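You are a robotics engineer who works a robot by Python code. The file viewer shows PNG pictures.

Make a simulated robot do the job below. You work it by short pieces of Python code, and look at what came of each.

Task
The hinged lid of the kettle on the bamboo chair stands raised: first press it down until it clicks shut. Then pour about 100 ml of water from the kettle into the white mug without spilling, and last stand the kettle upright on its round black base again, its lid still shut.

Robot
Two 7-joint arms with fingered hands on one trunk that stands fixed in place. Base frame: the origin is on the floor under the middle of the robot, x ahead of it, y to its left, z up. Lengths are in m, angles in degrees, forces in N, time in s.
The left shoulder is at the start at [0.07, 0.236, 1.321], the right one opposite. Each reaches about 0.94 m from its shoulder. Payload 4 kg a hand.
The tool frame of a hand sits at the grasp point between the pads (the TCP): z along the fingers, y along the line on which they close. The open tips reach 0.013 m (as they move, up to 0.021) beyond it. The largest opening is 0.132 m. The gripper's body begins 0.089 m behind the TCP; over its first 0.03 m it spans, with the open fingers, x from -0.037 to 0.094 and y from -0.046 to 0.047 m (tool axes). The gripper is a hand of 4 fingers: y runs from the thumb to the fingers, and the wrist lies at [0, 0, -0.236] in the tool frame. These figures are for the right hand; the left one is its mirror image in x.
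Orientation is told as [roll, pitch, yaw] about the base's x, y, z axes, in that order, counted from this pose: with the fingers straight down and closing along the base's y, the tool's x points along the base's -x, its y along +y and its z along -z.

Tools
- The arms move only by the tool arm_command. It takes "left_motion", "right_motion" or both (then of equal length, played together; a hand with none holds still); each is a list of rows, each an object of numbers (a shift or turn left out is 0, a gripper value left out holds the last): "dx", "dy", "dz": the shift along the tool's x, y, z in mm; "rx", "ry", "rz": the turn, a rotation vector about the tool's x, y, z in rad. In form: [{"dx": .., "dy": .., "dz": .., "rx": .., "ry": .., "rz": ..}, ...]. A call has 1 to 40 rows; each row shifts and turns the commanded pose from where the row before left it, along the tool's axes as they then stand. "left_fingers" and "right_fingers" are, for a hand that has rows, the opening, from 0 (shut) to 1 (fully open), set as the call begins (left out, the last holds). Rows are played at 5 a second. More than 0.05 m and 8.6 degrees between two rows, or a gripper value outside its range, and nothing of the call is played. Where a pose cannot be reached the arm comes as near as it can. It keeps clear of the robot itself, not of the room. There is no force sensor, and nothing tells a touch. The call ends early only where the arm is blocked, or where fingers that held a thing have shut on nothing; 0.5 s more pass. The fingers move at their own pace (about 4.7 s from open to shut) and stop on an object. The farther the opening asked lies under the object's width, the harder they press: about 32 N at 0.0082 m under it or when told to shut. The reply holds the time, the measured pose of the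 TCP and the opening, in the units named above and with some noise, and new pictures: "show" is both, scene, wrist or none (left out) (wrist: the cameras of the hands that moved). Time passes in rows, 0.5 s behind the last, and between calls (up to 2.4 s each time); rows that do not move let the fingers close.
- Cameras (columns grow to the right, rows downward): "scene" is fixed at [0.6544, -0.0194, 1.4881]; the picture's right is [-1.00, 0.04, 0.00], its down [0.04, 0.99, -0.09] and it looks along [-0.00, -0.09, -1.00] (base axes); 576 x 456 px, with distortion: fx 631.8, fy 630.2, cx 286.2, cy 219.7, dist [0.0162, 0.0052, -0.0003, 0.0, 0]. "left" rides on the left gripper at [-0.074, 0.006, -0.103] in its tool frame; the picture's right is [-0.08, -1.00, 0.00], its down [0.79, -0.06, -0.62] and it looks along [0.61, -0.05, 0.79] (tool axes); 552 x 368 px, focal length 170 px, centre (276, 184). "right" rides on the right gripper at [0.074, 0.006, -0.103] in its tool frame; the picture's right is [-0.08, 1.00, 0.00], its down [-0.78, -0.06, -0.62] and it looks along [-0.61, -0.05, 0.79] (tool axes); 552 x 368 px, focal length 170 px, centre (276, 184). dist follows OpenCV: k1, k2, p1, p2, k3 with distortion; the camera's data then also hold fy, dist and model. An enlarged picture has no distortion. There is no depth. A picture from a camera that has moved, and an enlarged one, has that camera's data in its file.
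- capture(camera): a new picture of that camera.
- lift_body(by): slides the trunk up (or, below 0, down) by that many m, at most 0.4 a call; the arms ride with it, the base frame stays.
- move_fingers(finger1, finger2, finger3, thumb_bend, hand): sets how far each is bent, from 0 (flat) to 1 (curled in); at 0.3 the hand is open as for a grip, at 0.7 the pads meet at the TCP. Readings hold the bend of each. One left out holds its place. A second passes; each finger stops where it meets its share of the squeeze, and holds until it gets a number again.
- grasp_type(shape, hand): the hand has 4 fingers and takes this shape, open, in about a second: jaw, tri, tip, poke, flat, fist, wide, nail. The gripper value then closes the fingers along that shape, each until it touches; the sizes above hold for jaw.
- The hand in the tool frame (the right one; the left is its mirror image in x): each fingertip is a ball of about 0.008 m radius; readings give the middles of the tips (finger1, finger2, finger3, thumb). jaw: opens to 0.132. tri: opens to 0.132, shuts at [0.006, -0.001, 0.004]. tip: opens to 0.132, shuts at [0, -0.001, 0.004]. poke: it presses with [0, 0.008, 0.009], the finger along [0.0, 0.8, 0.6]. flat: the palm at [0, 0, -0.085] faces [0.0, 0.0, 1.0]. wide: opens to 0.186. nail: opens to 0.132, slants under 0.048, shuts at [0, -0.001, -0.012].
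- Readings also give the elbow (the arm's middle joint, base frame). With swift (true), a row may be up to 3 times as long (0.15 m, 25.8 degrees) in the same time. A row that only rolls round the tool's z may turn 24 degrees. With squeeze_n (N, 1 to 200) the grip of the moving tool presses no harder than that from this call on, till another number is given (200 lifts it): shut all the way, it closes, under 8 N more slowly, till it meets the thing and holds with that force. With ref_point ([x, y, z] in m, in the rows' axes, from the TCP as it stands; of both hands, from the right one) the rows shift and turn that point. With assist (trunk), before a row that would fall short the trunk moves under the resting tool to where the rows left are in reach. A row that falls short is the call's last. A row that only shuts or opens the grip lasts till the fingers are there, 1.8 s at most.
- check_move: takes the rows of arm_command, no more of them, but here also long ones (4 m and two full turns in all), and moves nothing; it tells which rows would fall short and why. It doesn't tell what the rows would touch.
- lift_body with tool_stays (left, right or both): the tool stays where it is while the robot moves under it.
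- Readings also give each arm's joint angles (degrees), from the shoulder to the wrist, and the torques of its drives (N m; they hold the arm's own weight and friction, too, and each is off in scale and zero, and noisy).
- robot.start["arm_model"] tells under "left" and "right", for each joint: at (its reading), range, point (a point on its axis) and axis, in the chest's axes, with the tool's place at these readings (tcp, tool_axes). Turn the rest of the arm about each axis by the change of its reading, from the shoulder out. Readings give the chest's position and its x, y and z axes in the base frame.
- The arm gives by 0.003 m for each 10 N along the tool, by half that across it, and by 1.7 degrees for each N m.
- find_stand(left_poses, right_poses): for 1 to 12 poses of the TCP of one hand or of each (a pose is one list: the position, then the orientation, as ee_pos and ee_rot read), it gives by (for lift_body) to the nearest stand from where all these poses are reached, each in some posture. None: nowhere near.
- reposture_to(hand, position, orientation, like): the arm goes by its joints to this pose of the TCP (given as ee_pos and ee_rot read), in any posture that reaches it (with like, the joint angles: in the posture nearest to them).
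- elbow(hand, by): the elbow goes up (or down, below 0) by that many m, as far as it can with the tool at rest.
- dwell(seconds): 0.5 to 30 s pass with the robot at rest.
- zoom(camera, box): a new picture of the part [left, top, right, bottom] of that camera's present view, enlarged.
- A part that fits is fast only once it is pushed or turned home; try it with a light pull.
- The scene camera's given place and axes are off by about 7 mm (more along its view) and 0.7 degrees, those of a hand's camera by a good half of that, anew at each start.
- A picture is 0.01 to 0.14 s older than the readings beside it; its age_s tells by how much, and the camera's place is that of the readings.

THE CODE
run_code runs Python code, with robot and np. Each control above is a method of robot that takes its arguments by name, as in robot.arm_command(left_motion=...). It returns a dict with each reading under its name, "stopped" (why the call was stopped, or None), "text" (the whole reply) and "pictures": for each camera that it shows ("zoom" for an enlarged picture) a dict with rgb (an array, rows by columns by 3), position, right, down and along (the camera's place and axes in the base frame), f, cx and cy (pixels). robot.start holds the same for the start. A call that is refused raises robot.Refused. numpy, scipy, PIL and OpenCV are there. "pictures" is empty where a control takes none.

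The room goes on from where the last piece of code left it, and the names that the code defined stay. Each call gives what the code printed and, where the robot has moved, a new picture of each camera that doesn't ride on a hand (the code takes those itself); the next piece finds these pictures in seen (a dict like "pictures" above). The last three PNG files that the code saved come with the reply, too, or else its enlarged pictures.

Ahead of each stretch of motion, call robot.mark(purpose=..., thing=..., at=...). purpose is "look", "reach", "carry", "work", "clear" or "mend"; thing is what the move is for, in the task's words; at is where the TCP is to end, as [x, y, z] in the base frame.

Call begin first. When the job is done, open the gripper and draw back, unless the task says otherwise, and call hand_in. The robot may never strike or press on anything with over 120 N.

Request:
begin()

```text
The code runs in /workdir/runs/start0.
time: 0.0
left_ee_pos: [0.5935, 0.116, 0.9094]
left_ee_rot: [0.2, 0.1, -0.1]
left_finger_gap: 0.132
left_shape: jaw
left_bend: [0.3, 0.3, 0.3, 0.3]
left_fingertips: [[-0.0231, 0.0741, 0.0044], [-0.0002, 0.0744, 0.0056], [0.0233, 0.0736, 0.0054], [-0.0002, -0.0761, 0.0035]]
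left_joint angles: [28.9, -3.1, -17.5, 85.0, 14.3, -114.1, 93.8]
left_joint torques: [16.5, -2.67, 1.06, 8.84, -0.03, -0.13, -0.05]
left_elbow: [0.2639, 0.2104, 1.0305]
right_ee_pos: [0.5419, -0.3175, 0.8884]
right_ee_rot: [0.1, 0.1, 0.0]
right_finger_gap: 0.132
right_shape: jaw
right_bend: [0.3, 0.3, 0.3, 0.3]
right_fingertips: [[0.0233, 0.0739, 0.0053], [0.0004, 0.0743, 0.0045], [-0.0227, 0.0744, 0.0048], [-0.0007, -0.0752, 0.0042]]
right_joint angles: [71.4, 48.9, -82.3, 87.1, -82.8, -11.9, 36.7]
right_joint torques: [18.6, 2.36, 8.22, 1.84, 0.05, -0.02, -0.01]
right_elbow: [0.3091, -0.4776, 1.2463]
trunk travel left (down, up): [-0.8, 0.14]
chest position: [0.0053, -0.0009, 1.3207]
chest axes: [[1.0, 0.0, -0.0038], [0.0, 1.0, 0.0011], [0.0038, -0.0011, 1.0]]
at 0 s; pictures: scene
```

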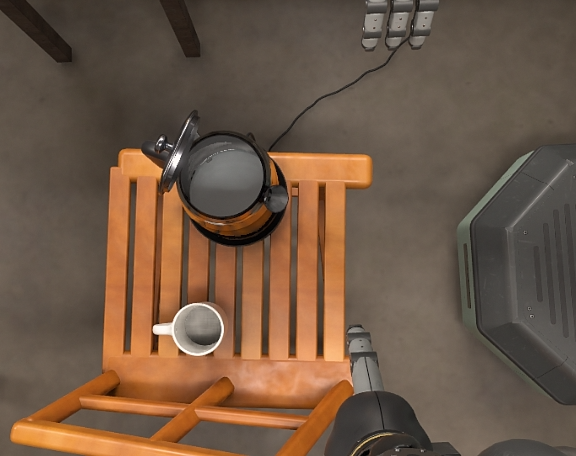

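```python
from PIL import Image
import json
print(robot.start.keys())
print(robot.start["arm_model"])
def save(p,name,scale=1):
    im=Image.fromarray(p['rgb'])
    if scale!=1: im=im.resize((int(im.width*scale),int(im.height*scale)),Image.LANCZOS)
    im.save(name)
def meta(p): return {k:v for k,v in p.items() if k!='rgb'}
S0=robot.capture(camera='scene')['pictures']['scene']; print(meta(S0))
L0=robot.capture(camera='left')['pictures']['left']; print(meta(L0))
R0=robot.capture(camera='right')['pictures']['right']; print(meta(R0))
save(L0,'l.png',2); save(R0,'r.png',2)
Z0=robot.zoom(camera='scene',box=[130,95,310,255])['pictures']['zoom']; print(meta(Z0), Z0['rgb'].shape)
save(Z0,'z.png',1.5)
```

```text
dict_keys(['stopped', 'text', 'time', 'left_ee_pos', 'left_ee_rot', 'left_finger_gap', 'left_shape', 'left_bend', 'left_fingertips', 'left_joint angles', 'left_joint torques', 'left_elbow', 'right_ee_pos', 'right_ee_rot', 'right_finger_gap', 'right_shape', 'right_bend', 'right_fingertips', 'right_joint angles', 'right_joint torques', 'right_elbow', 'trunk travel left (down, up)', 'chest position', 'chest axes', 'pictures', 'arm_model'])
{'left': {'at': [28.92, -3.06, -17.54, 85.05, 14.26, -114.08, 93.79], 'range': [[-66.0, 170.0], [-23.0, 147.0], [-147.0, 147.0], [2.0, 144.0], [-84.0, 84.0], [-115.0, 115.0], [-172.0, 172.0]], 'point': [[0.065, 0.1637, 0.0003], [0.065, 0.237, 0.0003], [0.1157, 0.2313, -0.0906], [0.2598, 0.2087, -0.2877], [0.5148, 0.1227, -0.2037], [0.5861, 0.118, -0.1712], [0.5865, 0.1179, -0.2262]], 'axis': [[0.0, -1.0, 0.0011], [0.8735, 0.0005, 0.4869], [-0.4862, 0.0544, 0.8722], [-0.288, -0.9523, -0.1012], [-0.4131, 0.0282, 0.9102], [-0.0663, -0.9978, 0.0009], [-0.0065, 0.0013, 1.0]], 'slides': [False, False, False, False, False, False, False], 'tcp':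 [0.5876, 0.1176, -0.4076], 'tool_axes': [[-1.0, 0.0001, -0.0065], [0.0001, 1.0, -0.0013], [0.0065, -0.0013, -1.0]]}, 'right': {'at': [71.41, 48.87, -82.32, 87.15, -82.78, -11.85, 36.72], 'range': [[-66.0, 170.0], [-23.0, 147.0], [-147.0, 147.0], [2.0, 144.0], [-84.0, 84.0], [-115.0, 115.0], [-172.0, 172.0]], 'point': [[0.065, -0.1608, 0.0007], [0.065, -0.234, 0.0008], [0.1301, -0.3125, -0.0207], [0.3054, -0.4753, -0.0744], [0.5425, -0.3281, -0.1141], [0.5334, -0.3153, -0.191], [0.5337, -0.3153, -0.246]], 'axis': [[0.0, -1.0, 0.0011], [-0.3152, -0.0011, -0.949], [0.6242, -0.7535, -0.2065], [0.2168, -0.0868, 0.9723], [0.5861, -0.785, -0.2008], [0.8018, 0.5976, 0.0039], [0.0059, -0.0014, -1.0]], 'slides': [False, False, False, False, False, False, False], 'tcp': [0.5348, -0.3156, -0.4273], 'tool_axes': [[-1.0, 0.0004, -0.0059], [0.0004, 1.0, -0.0014], [0.0059, -0.0014, -1.0]]}}
{'position': array([ 0.6544, -0.0194,  1.4881]), 'right': array([-0.9993,  0.0364,  0.    ]), 'down': array([ 0.0363,  0.9949, -0.0945]), 'along': array([-0.0034, -0.0944, -0.9955]), 'f': 631.8, 'cx': 286.2, 'cy': 219.7, 'fy': 630.2, 'dist': array([ 0.0162,  0.0052, -0.0003,  0.    ,  0.    ]), 'model': 'radial', 'age_s': 0.017}
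{'position': array([0.67  , 0.122 , 1.0117]), 'right': array([ 0.0779, -0.997 , -0.0012]), 'down': array([-0.7843, -0.062 ,  0.6174]), 'along': array([-0.6156, -0.0472, -0.7867]), 'f': 169.9, 'cx': 276.0, 'cy': 184.0, 'age_s': 0.049}
{'position': array([ 0.4668, -0.3137,  0.9911]), 'right': array([0.0779, 0.997 , 0.0016]), 'down': array([ 0.7854, -0.0623,  0.6158]), 'along': array([ 0.6141, -0.0467, -0.7879]), 'f': 169.9, 'cx': 276.0, 'cy': 184.0, 'age_s': 0.016}
{'position': array([ 0.6544, -0.0194,  1.4881]), 'right': array([-0.9993,  0.0364,  0.    ]), 'down': array([ 0.0363,  0.9949, -0.0945]), 'along': array([-0.0034, -0.0944, -0.9955]), 'f': 1791.5, 'cx': 475.3, 'cy': 354.0, 'age_s': 0.017} (454, 576, 3)
at 0 s; pictures: l.png, r.png, z.png
```

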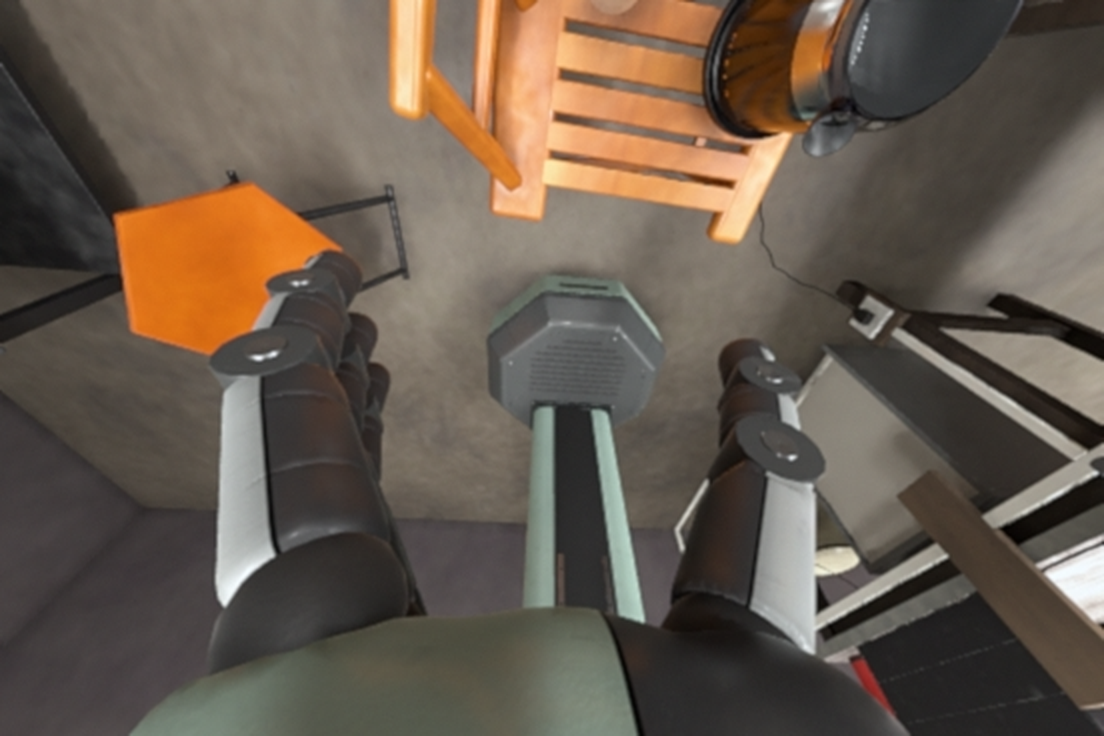

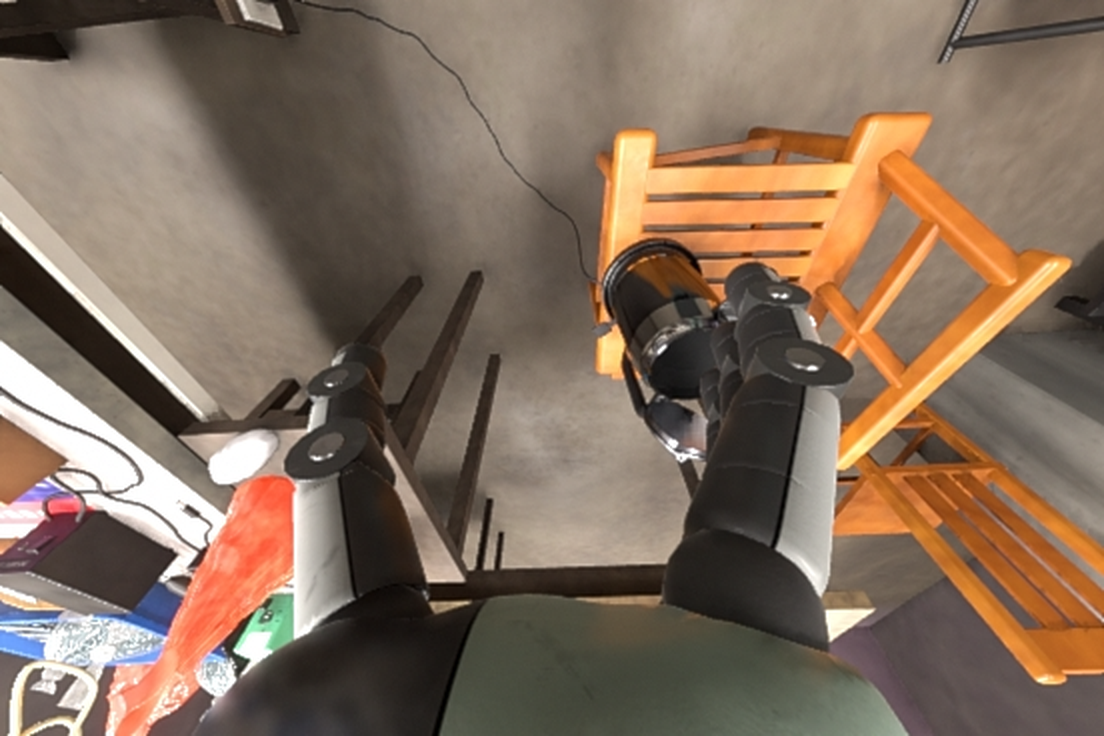

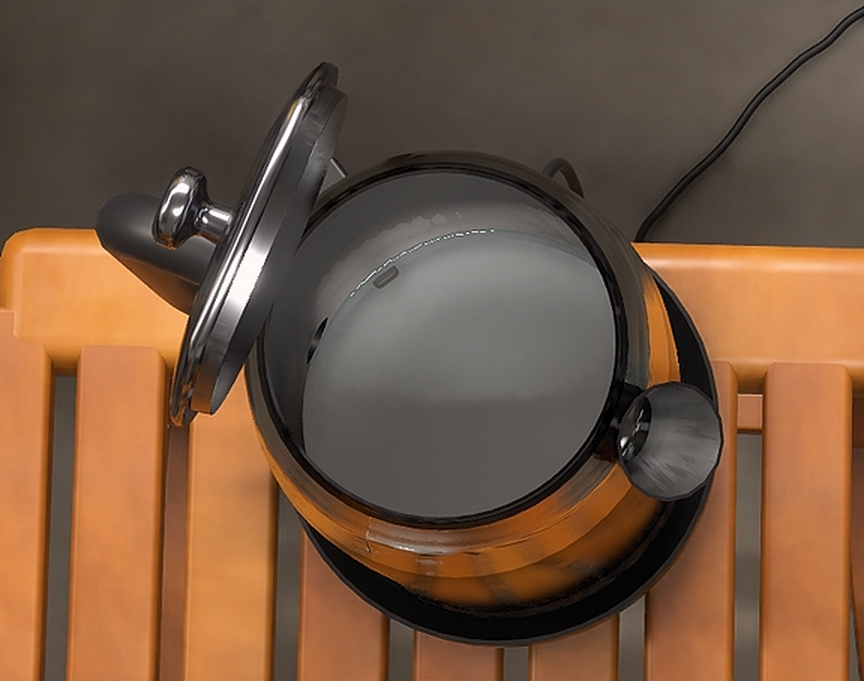

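```python
ZR=robot.zoom(camera='right',box=[270,100,420,250])['pictures']['zoom']; print(meta(ZR), ZR['rgb'].shape)
save(ZR,'zr.png',2)
ZL=robot.zoom(camera='left',box=[330,0,530,130])['pictures']['zoom']; print(meta(ZL), ZL['rgb'].shape)
save(ZL,'zl.png',2)
ZM=robot.zoom(camera='scene',box=[140,285,240,370])['pictures']['zoom']; print(meta(ZM), ZM['rgb'].shape)
save(ZM,'zm.png',1.5)
```

```text
{'position': array([ 0.4668, -0.3137,  0.9911]), 'right': array([0.0779, 0.997 , 0.0016]), 'down': array([ 0.7854, -0.0623,  0.6158]), 'along': array([ 0.6141, -0.0467, -0.7879]), 'f': 416.9, 'cx': 106.7, 'cy': 206.1, 'age_s': 0.016} (368, 552, 3)
{'position': array([0.67  , 0.122 , 1.0117]), 'right': array([ 0.0779, -0.997 , -0.0012]), 'down': array([-0.7843, -0.062 ,  0.6174]), 'along': array([-0.6156, -0.0472, -0.7867]), 'f': 469.0, 'cx': -149.0, 'cy': 507.8, 'age_s': 0.049} (368, 552, 3)
{'position': array([ 0.6544, -0.0194,  1.4881]), 'right': array([-0.9993,  0.0364,  0.    ]), 'down': array([ 0.0363,  0.9949, -0.0945]), 'along': array([-0.0034, -0.0944, -0.9955]), 'f': 3372.2, 'cx': 800.7, 'cy': -349.3, 'age_s': 0.017} (454, 576, 3)
at 0 s; pictures: zr.png, zl.png, zm.png
```

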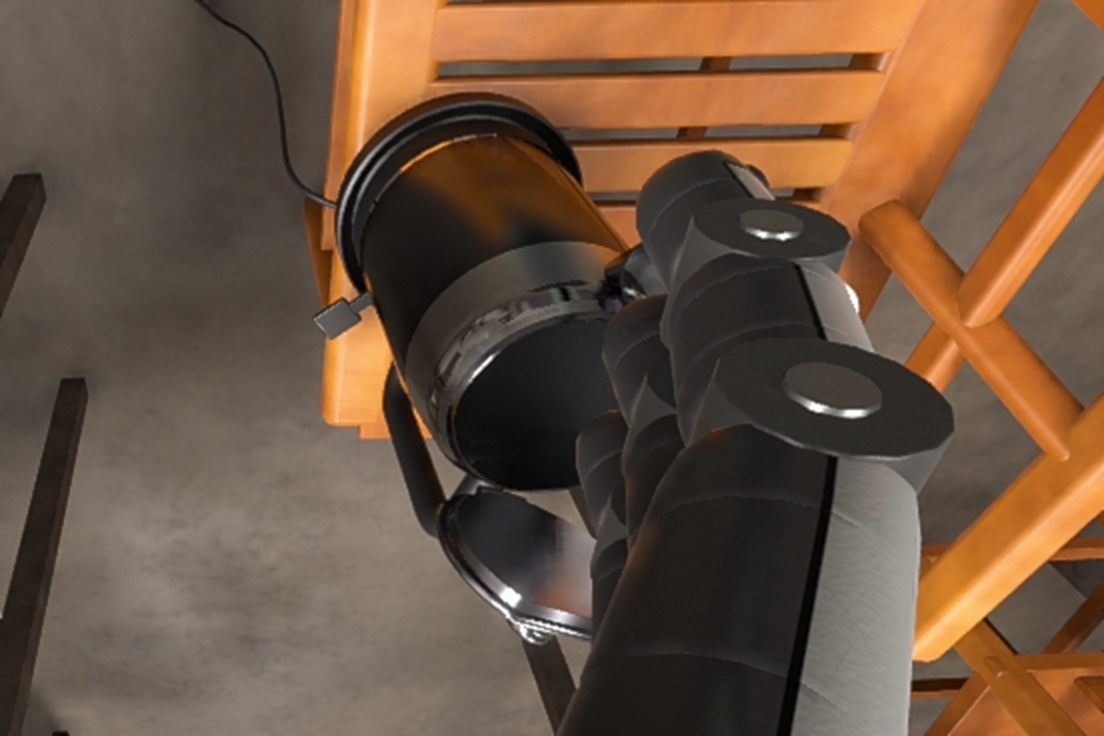

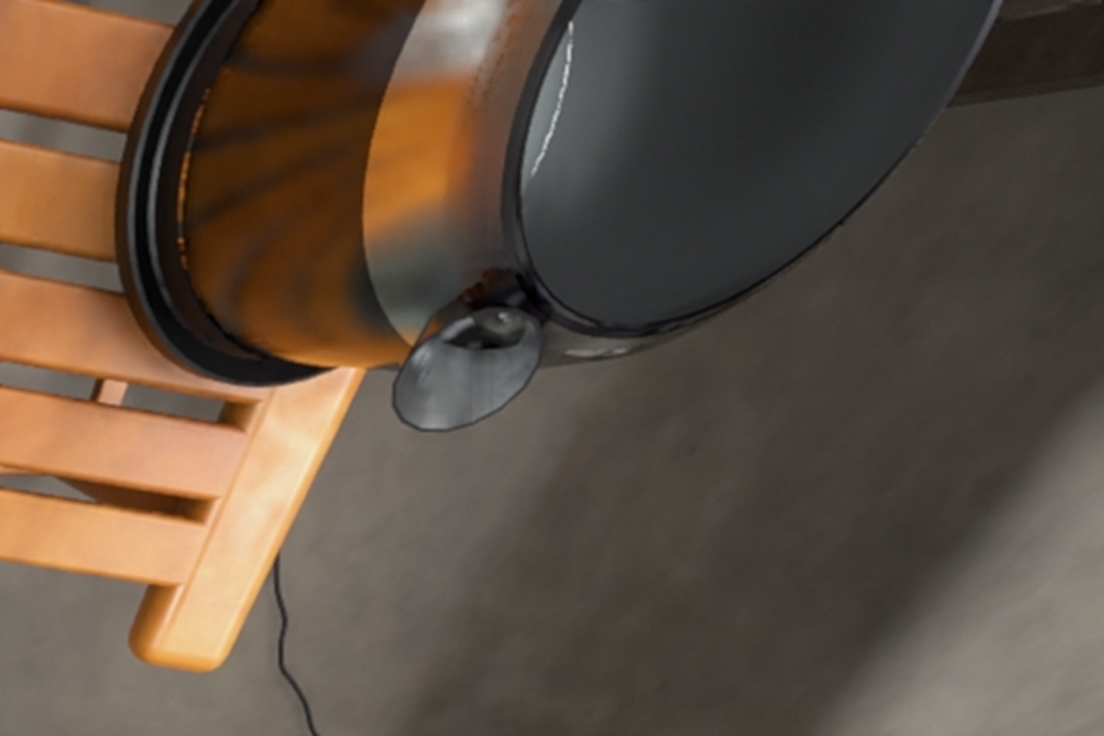

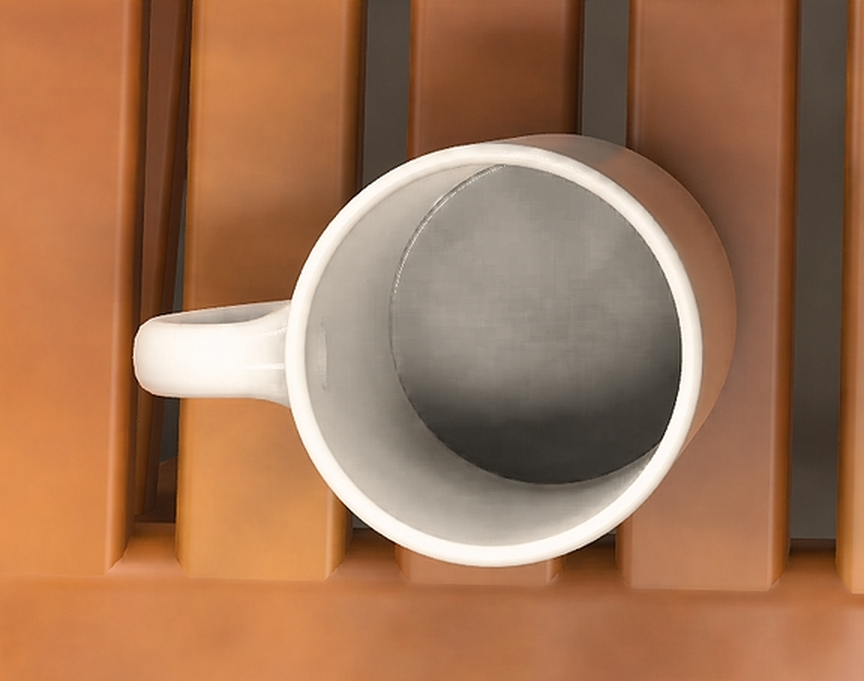

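```python
import cv2
from scipy.spatial.transform import Rotation as Rot
from scipy.optimize import least_squares
from PIL import ImageDraw
def ray(p,u,v):
    x=(u-p['cx'])/p['f']; y=(v-p['cy'])/p.get('fy',p['f'])
    if 'dist' in p:
        K=np.array([[p['f'],0,p['cx']],[0,p['fy'],p['cy']],[0,0,1]])
        x,y=cv2.undistortPoints(np.array([[[u,v]]],float),K,np.array(p['dist']))[0,0]
    d=x*np.array(p['right'])+y*np.array(p['down'])+np.array(p['along'])
    return np.array(p['position']),d/np.linalg.norm(d)
def proj(p,X):
    X=np.atleast_2d(X)-np.array(p['position'])
    x=X@p['right']/(X@p['along']); y=X@p['down']/(X@p['along'])
    if 'dist' in p:
        k1,k2,p1,p2,k3=p['dist']; r2=x*x+y*y; s=1+k1*r2+k2*r2*r2
        x,y=x*s+2*p1*x*y+p2*(r2+2*x*x), y*s+p1*(r2+2*y*y)+2*p2*x*y
    return np.stack([p['cx']+p['f']*x,p['cy']+p.get('fy',p['f'])*y],1)
def tri(*obs):
    A=np.zeros((3,3));b=np.zeros(3);rs=[]
    for p,u,v in obs:
        o,d=ray(p,u,v);M=np.eye(3)-np.outer(d,d);A+=M;b+=M@o;rs.append((o,M))
    X=np.linalg.solve(A,b)
    return X.round(4),[round(float(np.linalg.norm(M@(X-o))),4) for o,M in rs]
def atz(p,u,v,z):
    o,d=ray(p,u,v);return o+d*(z-o[2])/d[2]
ZS2=robot.zoom(camera='scene',box=[230,140,400,400])['pictures']['zoom']; print(meta(ZS2))
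ZL2=robot.zoom(camera='left',box=[230,0,410,130])['pictures']['zoom']; print(meta(ZL2))
ZR2=robot.zoom(camera='right',box=[290,40,480,160])['pictures']['zoom']; print(meta(ZR2))
save(ZS2,'a.png',2);save(ZL2,'b.png',2);save(ZR2,'c.png',2)
print(tri((Z0,722/1.5,455/1.5),(ZL,412/2,427/2)))
```

```text
{'position': array([ 0.6544, -0.0194,  1.4881]), 'right': array([-0.9993,  0.0364,  0.    ]), 'down': array([ 0.0363,  0.9949, -0.0945]), 'along': array([-0.0034, -0.0944, -0.9955]), 'f': 1102.6, 'cx': 237.7, 'cy': 139.2, 'age_s': 0.017}
{'position': array([0.67  , 0.122 , 1.0117]), 'right': array([ 0.0779, -0.997 , -0.0012]), 'down': array([-0.7843, -0.062 ,  0.6174]), 'along': array([-0.6156, -0.0472, -0.7867]), 'f': 481.0, 'cx': 151.4, 'cy': 520.9, 'age_s': 0.049}
{'position': array([ 0.4668, -0.3137,  0.9911]), 'right': array([0.0779, 0.997 , 0.0016]), 'down': array([ 0.7854, -0.0623,  0.6158]), 'along': array([ 0.6141, -0.0467, -0.7879]), 'f': 493.6, 'cx': -40.7, 'cy': 428.0, 'age_s': 0.016}
(array([ 0.6484, -0.1251,  0.631 ]), [0.0007, 0.0007])
at 0 s; pictures: a.png, b.png, c.png
```

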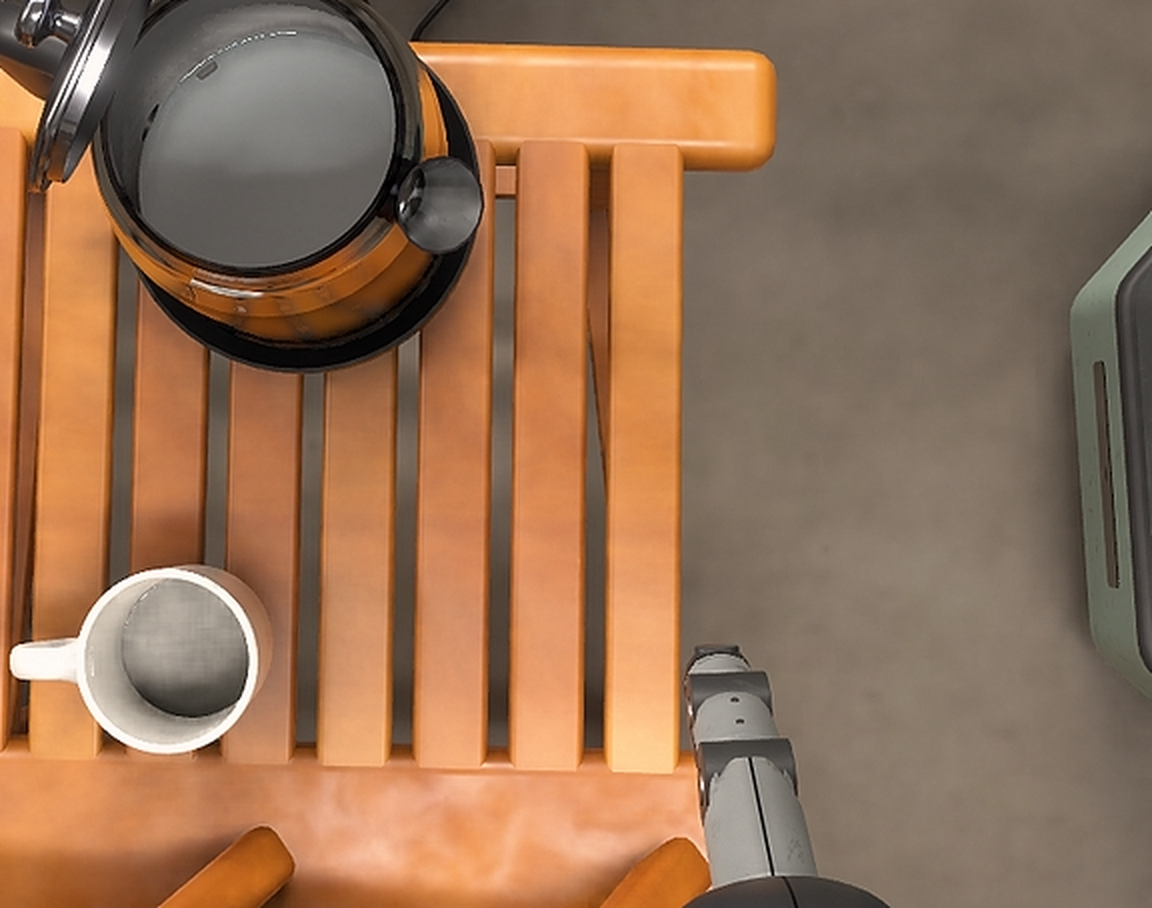

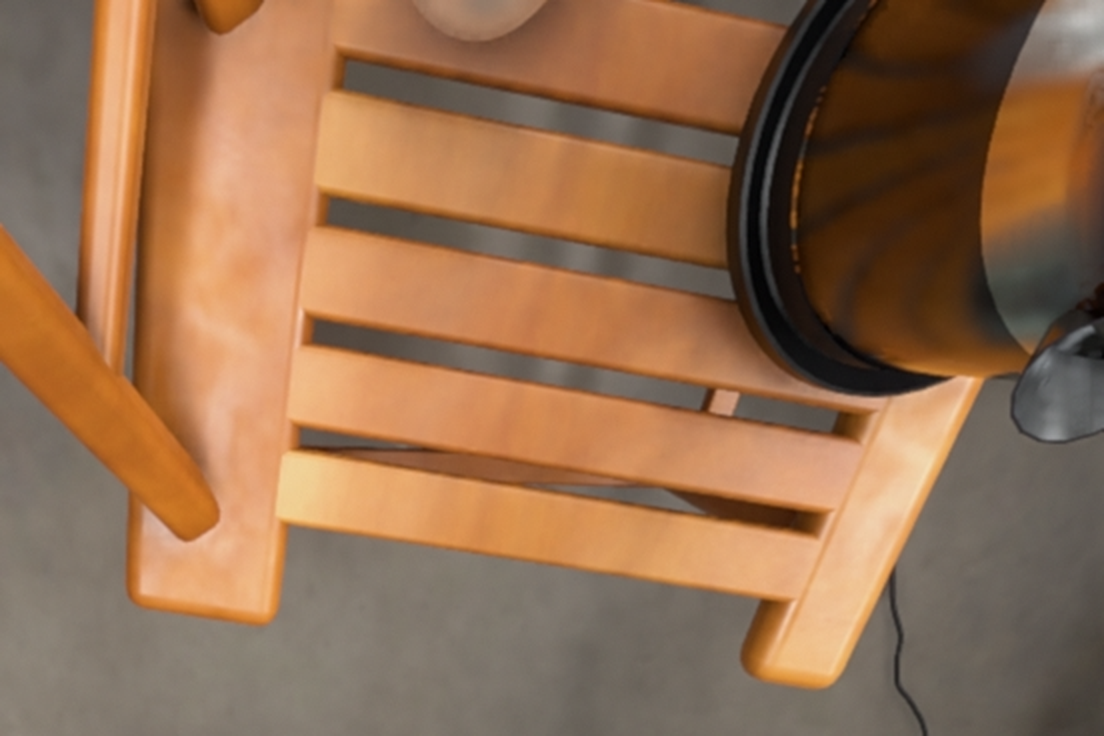

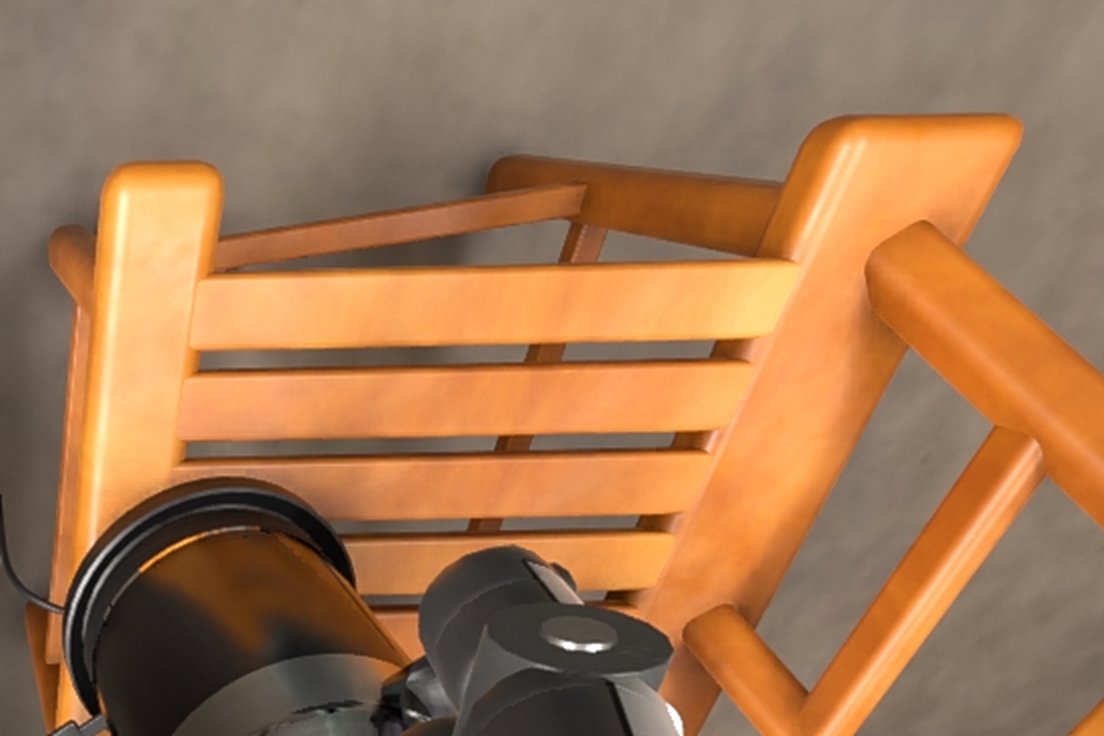

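```python
pts=[((683,147),(797,599),(203,277)),((677,771),(278,519),(800,262)),((612,146),(820,540),(190,348)),((607,770),(285,452),(771,335)),
((588,144),(834,510),(186,378)),((581,768),(287,420),(755,363)),((518,143),(862,443),(177,438)),((511,766),(296,347),(724,427))]
for a,b,c in pts:
    A=(ZS2,a[0]/2,a[1]/2);B=(ZL2,b[0]/2,b[1]/2);C=(ZR2,c[0]/2,c[1]/2)
    print(tri(A,B,C),tri(A,B)[0],tri(A,C)[0],tri(B,C)[0])
```

```text
(array([ 0.5507, -0.1768,  0.4184]), [0.0063, 0.0043, 0.0039]) [ 0.5445 -0.1865  0.3886] [ 0.5501 -0.1796  0.4386] [ 0.5528 -0.1741  0.4162]
(array([0.5677, 0.1234, 0.4174]), [0.0065, 0.0052, 0.0037]) [0.5562 0.1289 0.3412] [0.5668 0.1161 0.4284] [0.5701 0.1275 0.4133]
(array([ 0.5833, -0.1792,  0.4155]), [0.0051, 0.005, 0.0041]) [ 0.5784 -0.188   0.3878] [ 0.5831 -0.1819  0.4323] [ 0.5845 -0.1766  0.4139]
(array([0.6004, 0.1215, 0.4203]), [0.0061, 0.0053, 0.0034]) [0.5919 0.1271 0.3403] [0.5993 0.1144 0.4309] [0.6027 0.1257 0.4162]
(array([ 0.597 , -0.1803,  0.4168]), [0.0062, 0.0048, 0.0045]) [ 0.5922 -0.1901  0.3863] [ 0.5956 -0.1832  0.4366] [ 0.5993 -0.1777  0.4145]
(array([0.6138, 0.1208, 0.418 ]), [0.0071, 0.0059, 0.0038]) [0.6054 0.1276 0.3206] [0.612  0.1128 0.4301] [0.6167 0.1256 0.413 ]
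(array([ 0.6293, -0.1824,  0.4149]), [0.0051, 0.0045, 0.0034]) [ 0.6264 -0.1916  0.3871] [ 0.628  -0.1849  0.4308] [ 0.6306 -0.1799  0.4132]
(array([0.646 , 0.1185, 0.4176]), [0.0062, 0.0057, 0.0038]) [0.6418 0.1247 0.3261] [0.6444 0.1111 0.4285] [0.6486 0.1229 0.413 ]
at 0 s; pictures: none, as the robot has not moved
```

```python
def Rtool(rpy):
    return Rot.from_euler('xyz',rpy,degrees=True).as_matrix()@np.diag([-1.,1,-1])
def rpy_of(R):
    return Rot.from_matrix(R@np.diag([-1.,1,-1])).as_euler('xyz',degrees=True)
st=robot.start
def overlay(p,curves,name,scale=2,pts=()):
    im=Image.fromarray(p['rgb']).resize((int(p['rgb'].shape[1]*scale),int(p['rgb'].shape[0]*scale)),Image.LANCZOS)
    d=ImageDraw.Draw(im)
    cols=['red','lime','cyan','yellow','magenta','blue','white']
    for i,c in enumerate(curves):
        uv=proj(p,c)*scale
        d.line([tuple(x) for x in uv],fill=cols[i%7],width=1)
    for X in pts:
        u,v=proj(p,X)[0]*scale; d.ellipse([u-3,v-3,u+3,v+3],outline='red')
    im.save(name)
ZF=robot.zoom(camera='scene',box=[345,0,455,80])['pictures']['zoom']
ZT=robot.zoom(camera='scene',box=[315,305,415,385])['pictures']['zoom']
tr=[np.array(st['right_ee_pos'])+Rtool(st['right_ee_rot'])@np.array(t) for t in st['right_fingertips']]
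tl=[np.array(st['left_ee_pos'])+Rtool(st['left_ee_rot'])@np.array(t) for t in st['left_fingertips']]
overlay(ZF,[],'a.png',1.5,tr);overlay(ZT,[],'b.png',1.5,tl)
ZH=robot.zoom(camera='scene',box=[130,105,226,200])['pictures']['zoom'];save(ZH,'c.png',2)
```

```text
at 0 s; pictures: a.png, b.png, c.png
```

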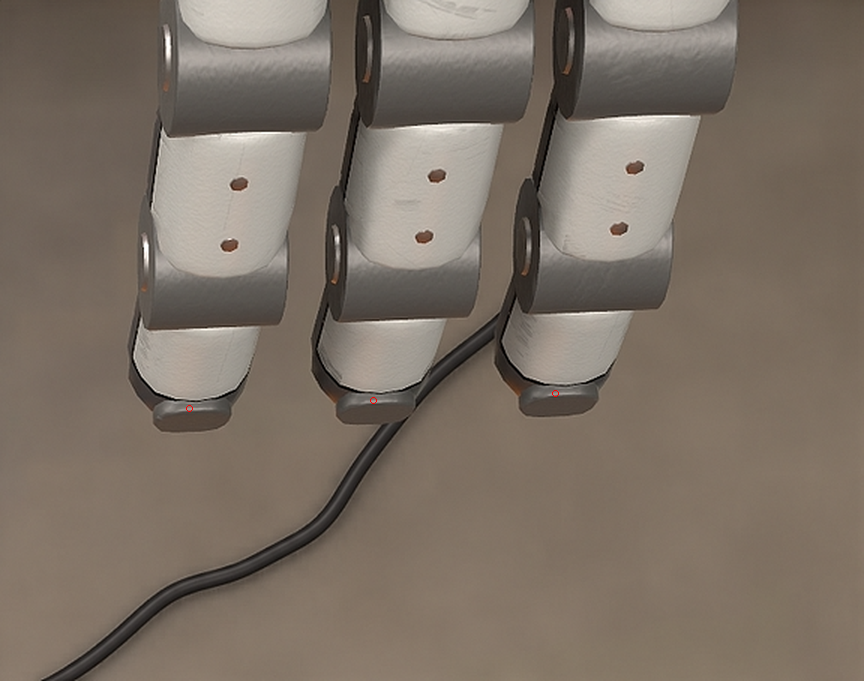

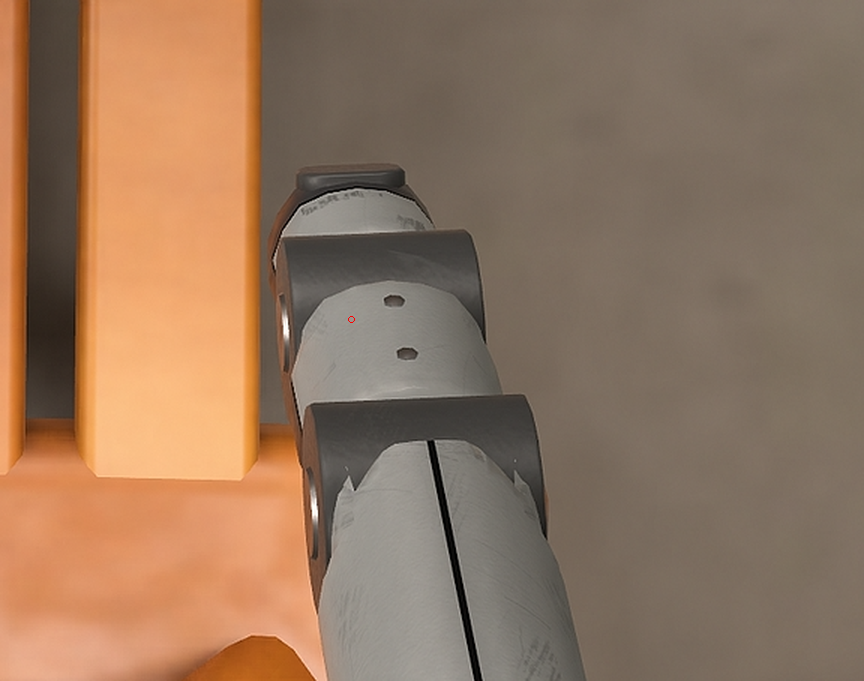

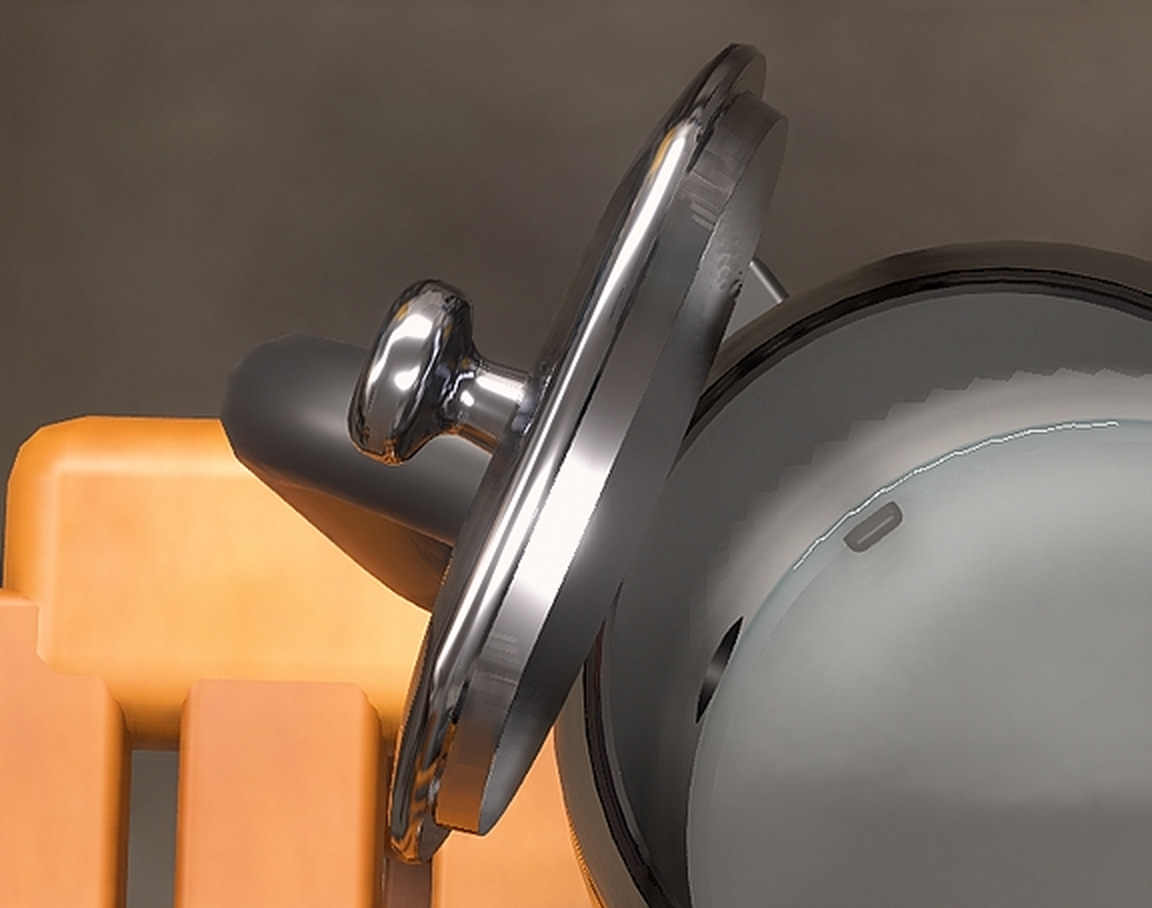

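```python
def adj(p,d):
    # d: 6 offsets in the camera's own axes (m, rad)
    q=dict(p); M=np.stack([p['right'],p['down'],p['along']],1)
    q['position']=np.array(p['position'])+M@d[:3]
    M2=M@Rot.from_rotvec(d[3:]).as_matrix()
    q['right'],q['down'],q['along']=M2.T
    return q
def circ(c,r,n=90):
    t=np.linspace(0,2*np.pi,n); return np.array(c)+r*np.stack([np.cos(t),np.sin(t),0*t],1)
obsP=[[('s',ZS2,a[0]/2,a[1]/2),('l',ZL2,b[0]/2,b[1]/2),('r',ZR2,c[0]/2,c[1]/2)] for a,b,c in pts]
known=[(ZF,(192/1.5,352/1.5),tr[2]),(ZF,(376/1.5,344/1.5),tr[1]),(ZF,(558/1.5,336/1.5),tr[0]),(ZT,(352/1.5,255/1.5),tl[3])]
# inner rim
rim=[('s',Z0,u/1.5,v/1.5) for u,v in [(440,172),(530,192),(590,250),(617,340),(598,425),(540,490),(440,517),(350,492),(290,430),(266,350),(350,197)]]
rim+=[('l',ZL,u/2,v/2) for u,v in [(578,8),(540,85),(521,190),(535,275),(580,317),(630,327),(720,300),(840,222),(930,125)]]
rim+=[('r',ZR,u/2,v/2) for u,v in [(590,320),(540,328),(490,360),(460,400),(456,440),(480,472),(540,488)]]
# outer edge of base (top of the rim)
basep=[('s',Z0,u/1.5,v/1.5) for u,v in [(310,545),(390,620),(500,646),(600,622),(670,565),(716,400),(700,335),(660,277)]]
basep+=[('l',ZL,u/2,v/2) for u,v in [(170,35),(132,125),(116,230),(130,310),(170,362)]]
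basep+=[('r',ZR,u/2,v/2) for u,v in [(480,92),(420,104),(370,140),(340,195),(540,110),(575,155)]]
def cres(cams,P,c,r):
    out=[]
    for k,p,u,v in P:
        q=adj(p,cams[k]); uv=proj(q,circ(c,r,721)); i=np.argmin(((uv-[u,v])**2).sum(1)); i=min(i,719)
        t=uv[i+1]-uv[i]; t/=np.linalg.norm(t); e=np.array([u,v])-uv[i]
        out.append((t[0]*e[1]-t[1]*e[0])/p['f']*np.linalg.norm(c-q['position']))
    return np.array(out)
def res(x):
    cams={'s':x[0:6],'l':x[6:12],'r':x[12:18]}
    r=list(x[0:6]/np.array([.004,.004,.007,.007,.007,.007]))+list(x[6:18]/np.array(([.0025]*3+[.004]*3)*2))
    for ob,X in zip(obsP,x[26:].reshape(-1,3)):
        for k,p,u,v in ob:
            q=adj(p,cams[k]); r+=list((proj(q,X)[0]-[u,v])/p['f']*np.linalg.norm(X-q['position'])/0.0015)
    for p,uv,X in known:
        r+=list((proj(adj(p,cams['s']),X)[0]-uv)/p['f']*0.6/0.002)
    r+=list(cres(cams,rim,x[18:21],x[21])/0.001)+list(cres(cams,basep,x[22:25],x[25])/0.0015)
    return np.array(r)
x0=np.r_[np.zeros(18),.73,-.155,.63,.055,.73,-.155,.417,.09,np.concatenate([tri(*[o[1:] for o in ob])[0] for ob in obsP])]
s=least_squares(res,x0,x_scale=0.01); x=s.x
np.set_printoptions(precision=4,suppress=True,linewidth=160)
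print(s.cost,len(s.fun));print(x[:18].reshape(3,6));print(x[18:26]);print(x[26:].reshape(-1,3))
cams={'s':x[0:6],'l':x[6:12],'r':x[12:18]}
A=lambda p:adj(p,cams['s']);AL=lambda p:adj(p,cams['l']);AR=lambda p:adj(p,cams['r'])
print('spout tip',tri((A(Z0),720/1.5,460/1.5),(AL(ZL),412/2,427/2)))
print('knob',tri((A(ZH),410/2,372/2),(AR(ZR),535/2,625/2)))
cv=[circ(x[18:21],x[21]),circ(x[22:25],x[25])]
overlay(A(Z0),cv,'a.png',1.5);overlay(AL(ZL),cv,'b.png');overlay(AR(ZR),cv,'c.png')
```

```text
16.46943658514175 120
[[ 0.0008  0.0012 -0.0013 -0.008  -0.0034  0.0048]
 [ 0.0006 -0.0007  0.0013  0.0003  0.0011 -0.0032]
 [ 0.0021 -0.0016 -0.003   0.002   0.0011 -0.0001]]
[ 0.736  -0.1527  0.6589  0.0548  0.7366 -0.1546  0.4248  0.0876]
[[ 0.551  -0.172   0.4166]
 [ 0.5678  0.1289  0.4152]
 [ 0.5833 -0.1743  0.4135]
 [ 0.6005  0.127   0.4182]
 [ 0.5974 -0.1756  0.4147]
 [ 0.6141  0.1265  0.4155]
 [ 0.6294 -0.1776  0.4129]
 [ 0.6463  0.124   0.4152]]
spout tip (array([ 0.6508, -0.1135,  0.6476]), [0.0, 0.0])
knob (array([ 0.8014, -0.1815,  0.7393]), [0.0004, 0.0004])
at 0 s; pictures: a.png, b.png, c.png
```

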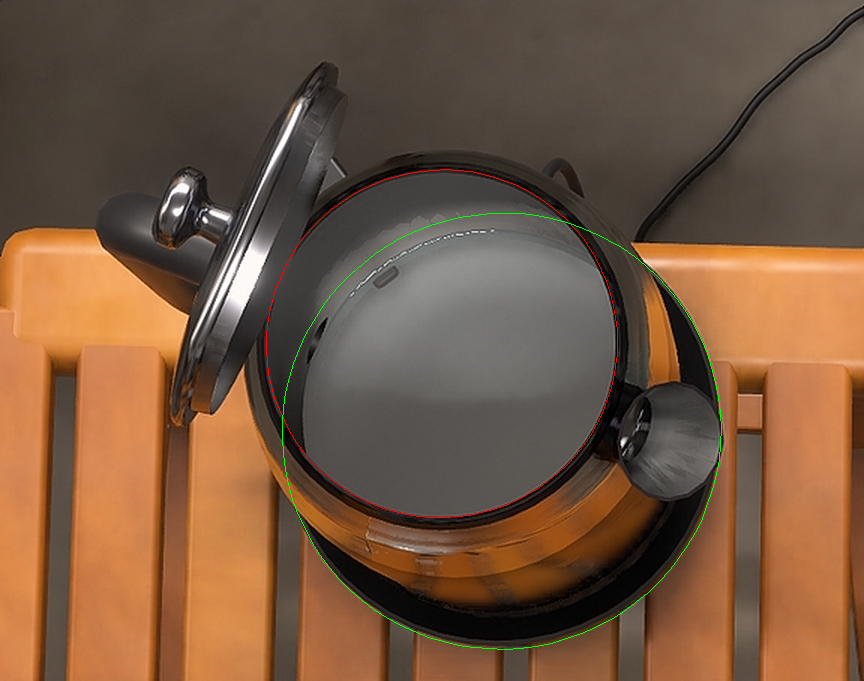

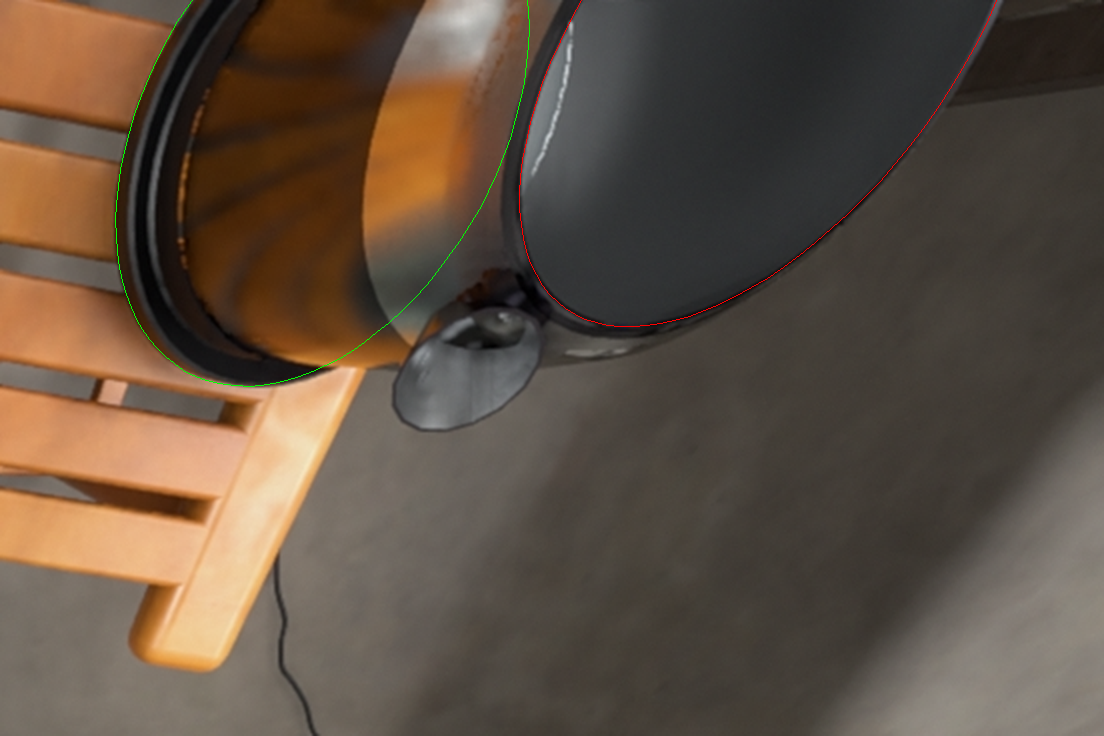

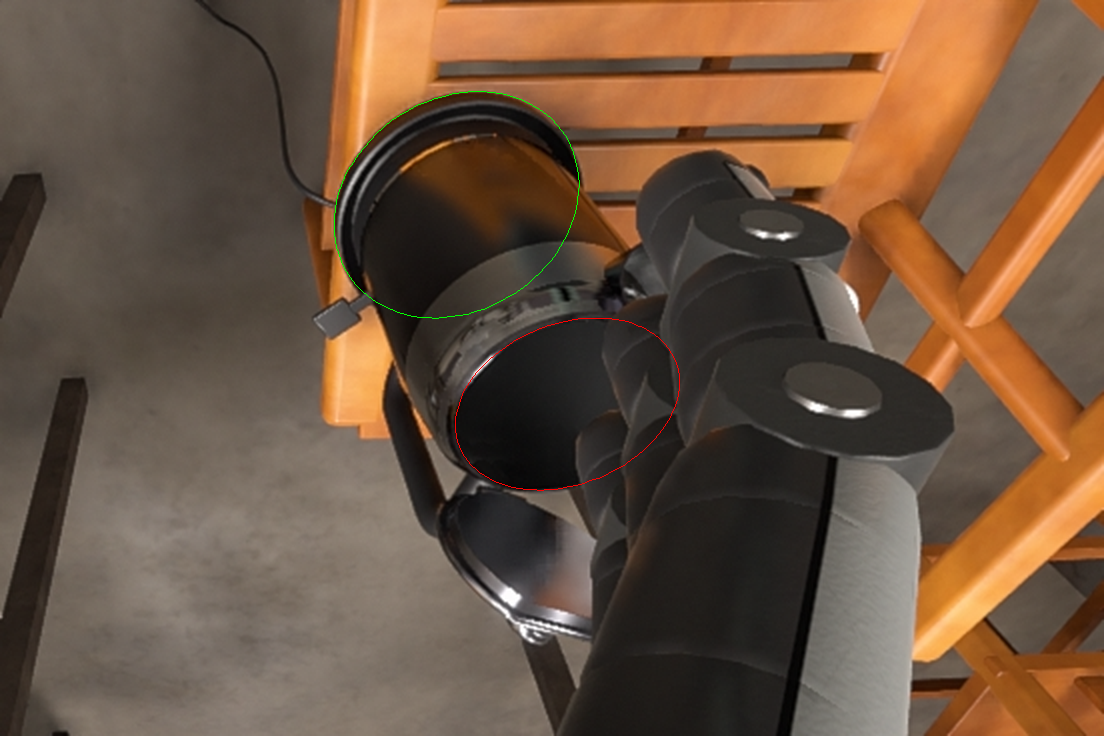

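```python
K0=np.array([0.7362,-0.1532,0]); ang=np.radians(-24.3)
er=np.array([np.cos(ang),np.sin(ang),0]); et=np.array([-np.sin(ang),np.cos(ang),0]); ez=np.array([0,0,1.])
def kp(r,t,z): return K0+r*er+t*et+z*ez
def ink(X): return np.array([(X-K0)@er,(X-K0)@et,X[2]])
def onplane(p,u,v,t=0):
    o,d=ray(p,u,v); s=(t-(o-K0)@et)/(d@et); return ink(o+s*d)
ZR3=robot.zoom(camera='right',box=[290,150,380,240])['pictures']['zoom']
im=ZR3['rgb'].astype(float)/255; Image.fromarray((im**0.55*255).astype('uint8')).resize((1104,736),Image.LANCZOS).save('a.png')
for u,v in [(398,400),(410,450),(430,510),(470,485),(535,625)]: print('h',onplane(AR(ZR),u/2,v/2))
print('switch',ink(atz(AR(ZR),337/2,318/2,0.46)),ink(atz(A(ZH),752/2,262/2,0.46)))
# mug
def fitc(P):
    P=np.array(P)[:,:2]; a=np.linalg.lstsq(np.c_[2*P,np.ones(len(P))],(P**2).sum(1),rcond=None)[0]; return a[:2],np.sqrt(a[2]+a[0]**2+a[1]**2)
mo=[(285,355),(350,203),(490,143),(630,197),(702,355),(645,500),(500,566),(350,507)]
mi=[(305,355),(360,220),(495,164),(620,213),(682,355),(630,487),(497,545),(362,490)]
mb=[(392,310),(420,230),(480,173),(400,385),(460,455),(555,484),(640,460)]
mob=[(555,134),(650,160),(715,230),(736,320),(715,405)]
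for z in [0.5,0.51,0.52,0.53]:
    print(z,fitc([atz(A(ZM),u/1.5,v/1.5,z) for u,v in mo]),fitc([atz(A(ZM),u/1.5,v/1.5,z) for u,v in mi]))
print('bottom in',fitc([atz(A(ZM),u/1.5,v/1.5,0.423) for u,v in mb]),'out',fitc([atz(A(ZM),u/1.5,v/1.5,0.42) for u,v in mob]))
print('back top near',tri((AL(L0),408/2,112/2),(AR(R0),1055/2,258/2)))
for z in [0.75]: print(atz(A(S0),15,430,z),atz(A(S0),200,452,z))
# water surface
w=[(352,293),(400,252),(490,231),(320,340),(304,400),(305,445),(590,254)]
for z in [0.47,0.49,0.51,0.53]: print(z,fitc([atz(A(Z0),u/1.5,v/1.5,z) for u,v in w]))
print('handle outer',[ink(atz(A(ZH),225/2,385/2,z)) for z in (0.6,0.62,0.64)])
```

```text
h [ 0.12   -0.      0.4999]
h [ 0.1227 -0.      0.5539]
h [ 0.1203 -0.      0.6149]
h [ 0.0799 -0.      0.6327]
h [0.0707 0.     0.7402]
switch [ 0.0916 -0.0578  0.46  ] [ 0.0983 -0.0715  0.46  ]
0.5 (array([0.7977, 0.0608]), np.float64(0.040340134577227765)) (array([0.7977, 0.0607]), np.float64(0.036484226680843945))
0.51 (array([0.7963, 0.06  ]), np.float64(0.03993237467918669)) (array([0.7962, 0.0599]), np.float64(0.036115442473546804))
0.52 (array([0.7948, 0.0592]), np.float64(0.039524614781127336)) (array([0.7948, 0.0591]), np.float64(0.03574665826627251))
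0.53 (array([0.7934, 0.0584]), np.float64(0.03911685488307725)) (array([0.7933, 0.0583]), np.float64(0.035377874058976445))
bottom in (array([0.7962, 0.0603]), np.float64(0.03403896004372779)) out (array([0.7967, 0.0603]), np.float64(0.038345483016534156))
back top near (array([0.6501, 0.2588, 0.6052]), [0.0007, 0.0007])
[0.9721 0.1457 0.75  ] [0.7626 0.1791 0.75  ]
0.47 (array([ 0.7363, -0.154 ]), np.float64(0.07259868282561589))
0.49 (array([ 0.7347, -0.1514]), np.float64(0.07117421700505719))
0.51 (array([ 0.733 , -0.1487]), np.float64(0.06974975118449918))
0.53 (array([ 0.7314, -0.146 ]), np.float64(0.06832528536394153))
handle outer [array([ 0.1331, -0.0029,  0.6   ]), array([ 0.1272, -0.0009,  0.62  ]), array([0.1213, 0.0012, 0.64  ])]
at 0 s; pictures: a.png
```

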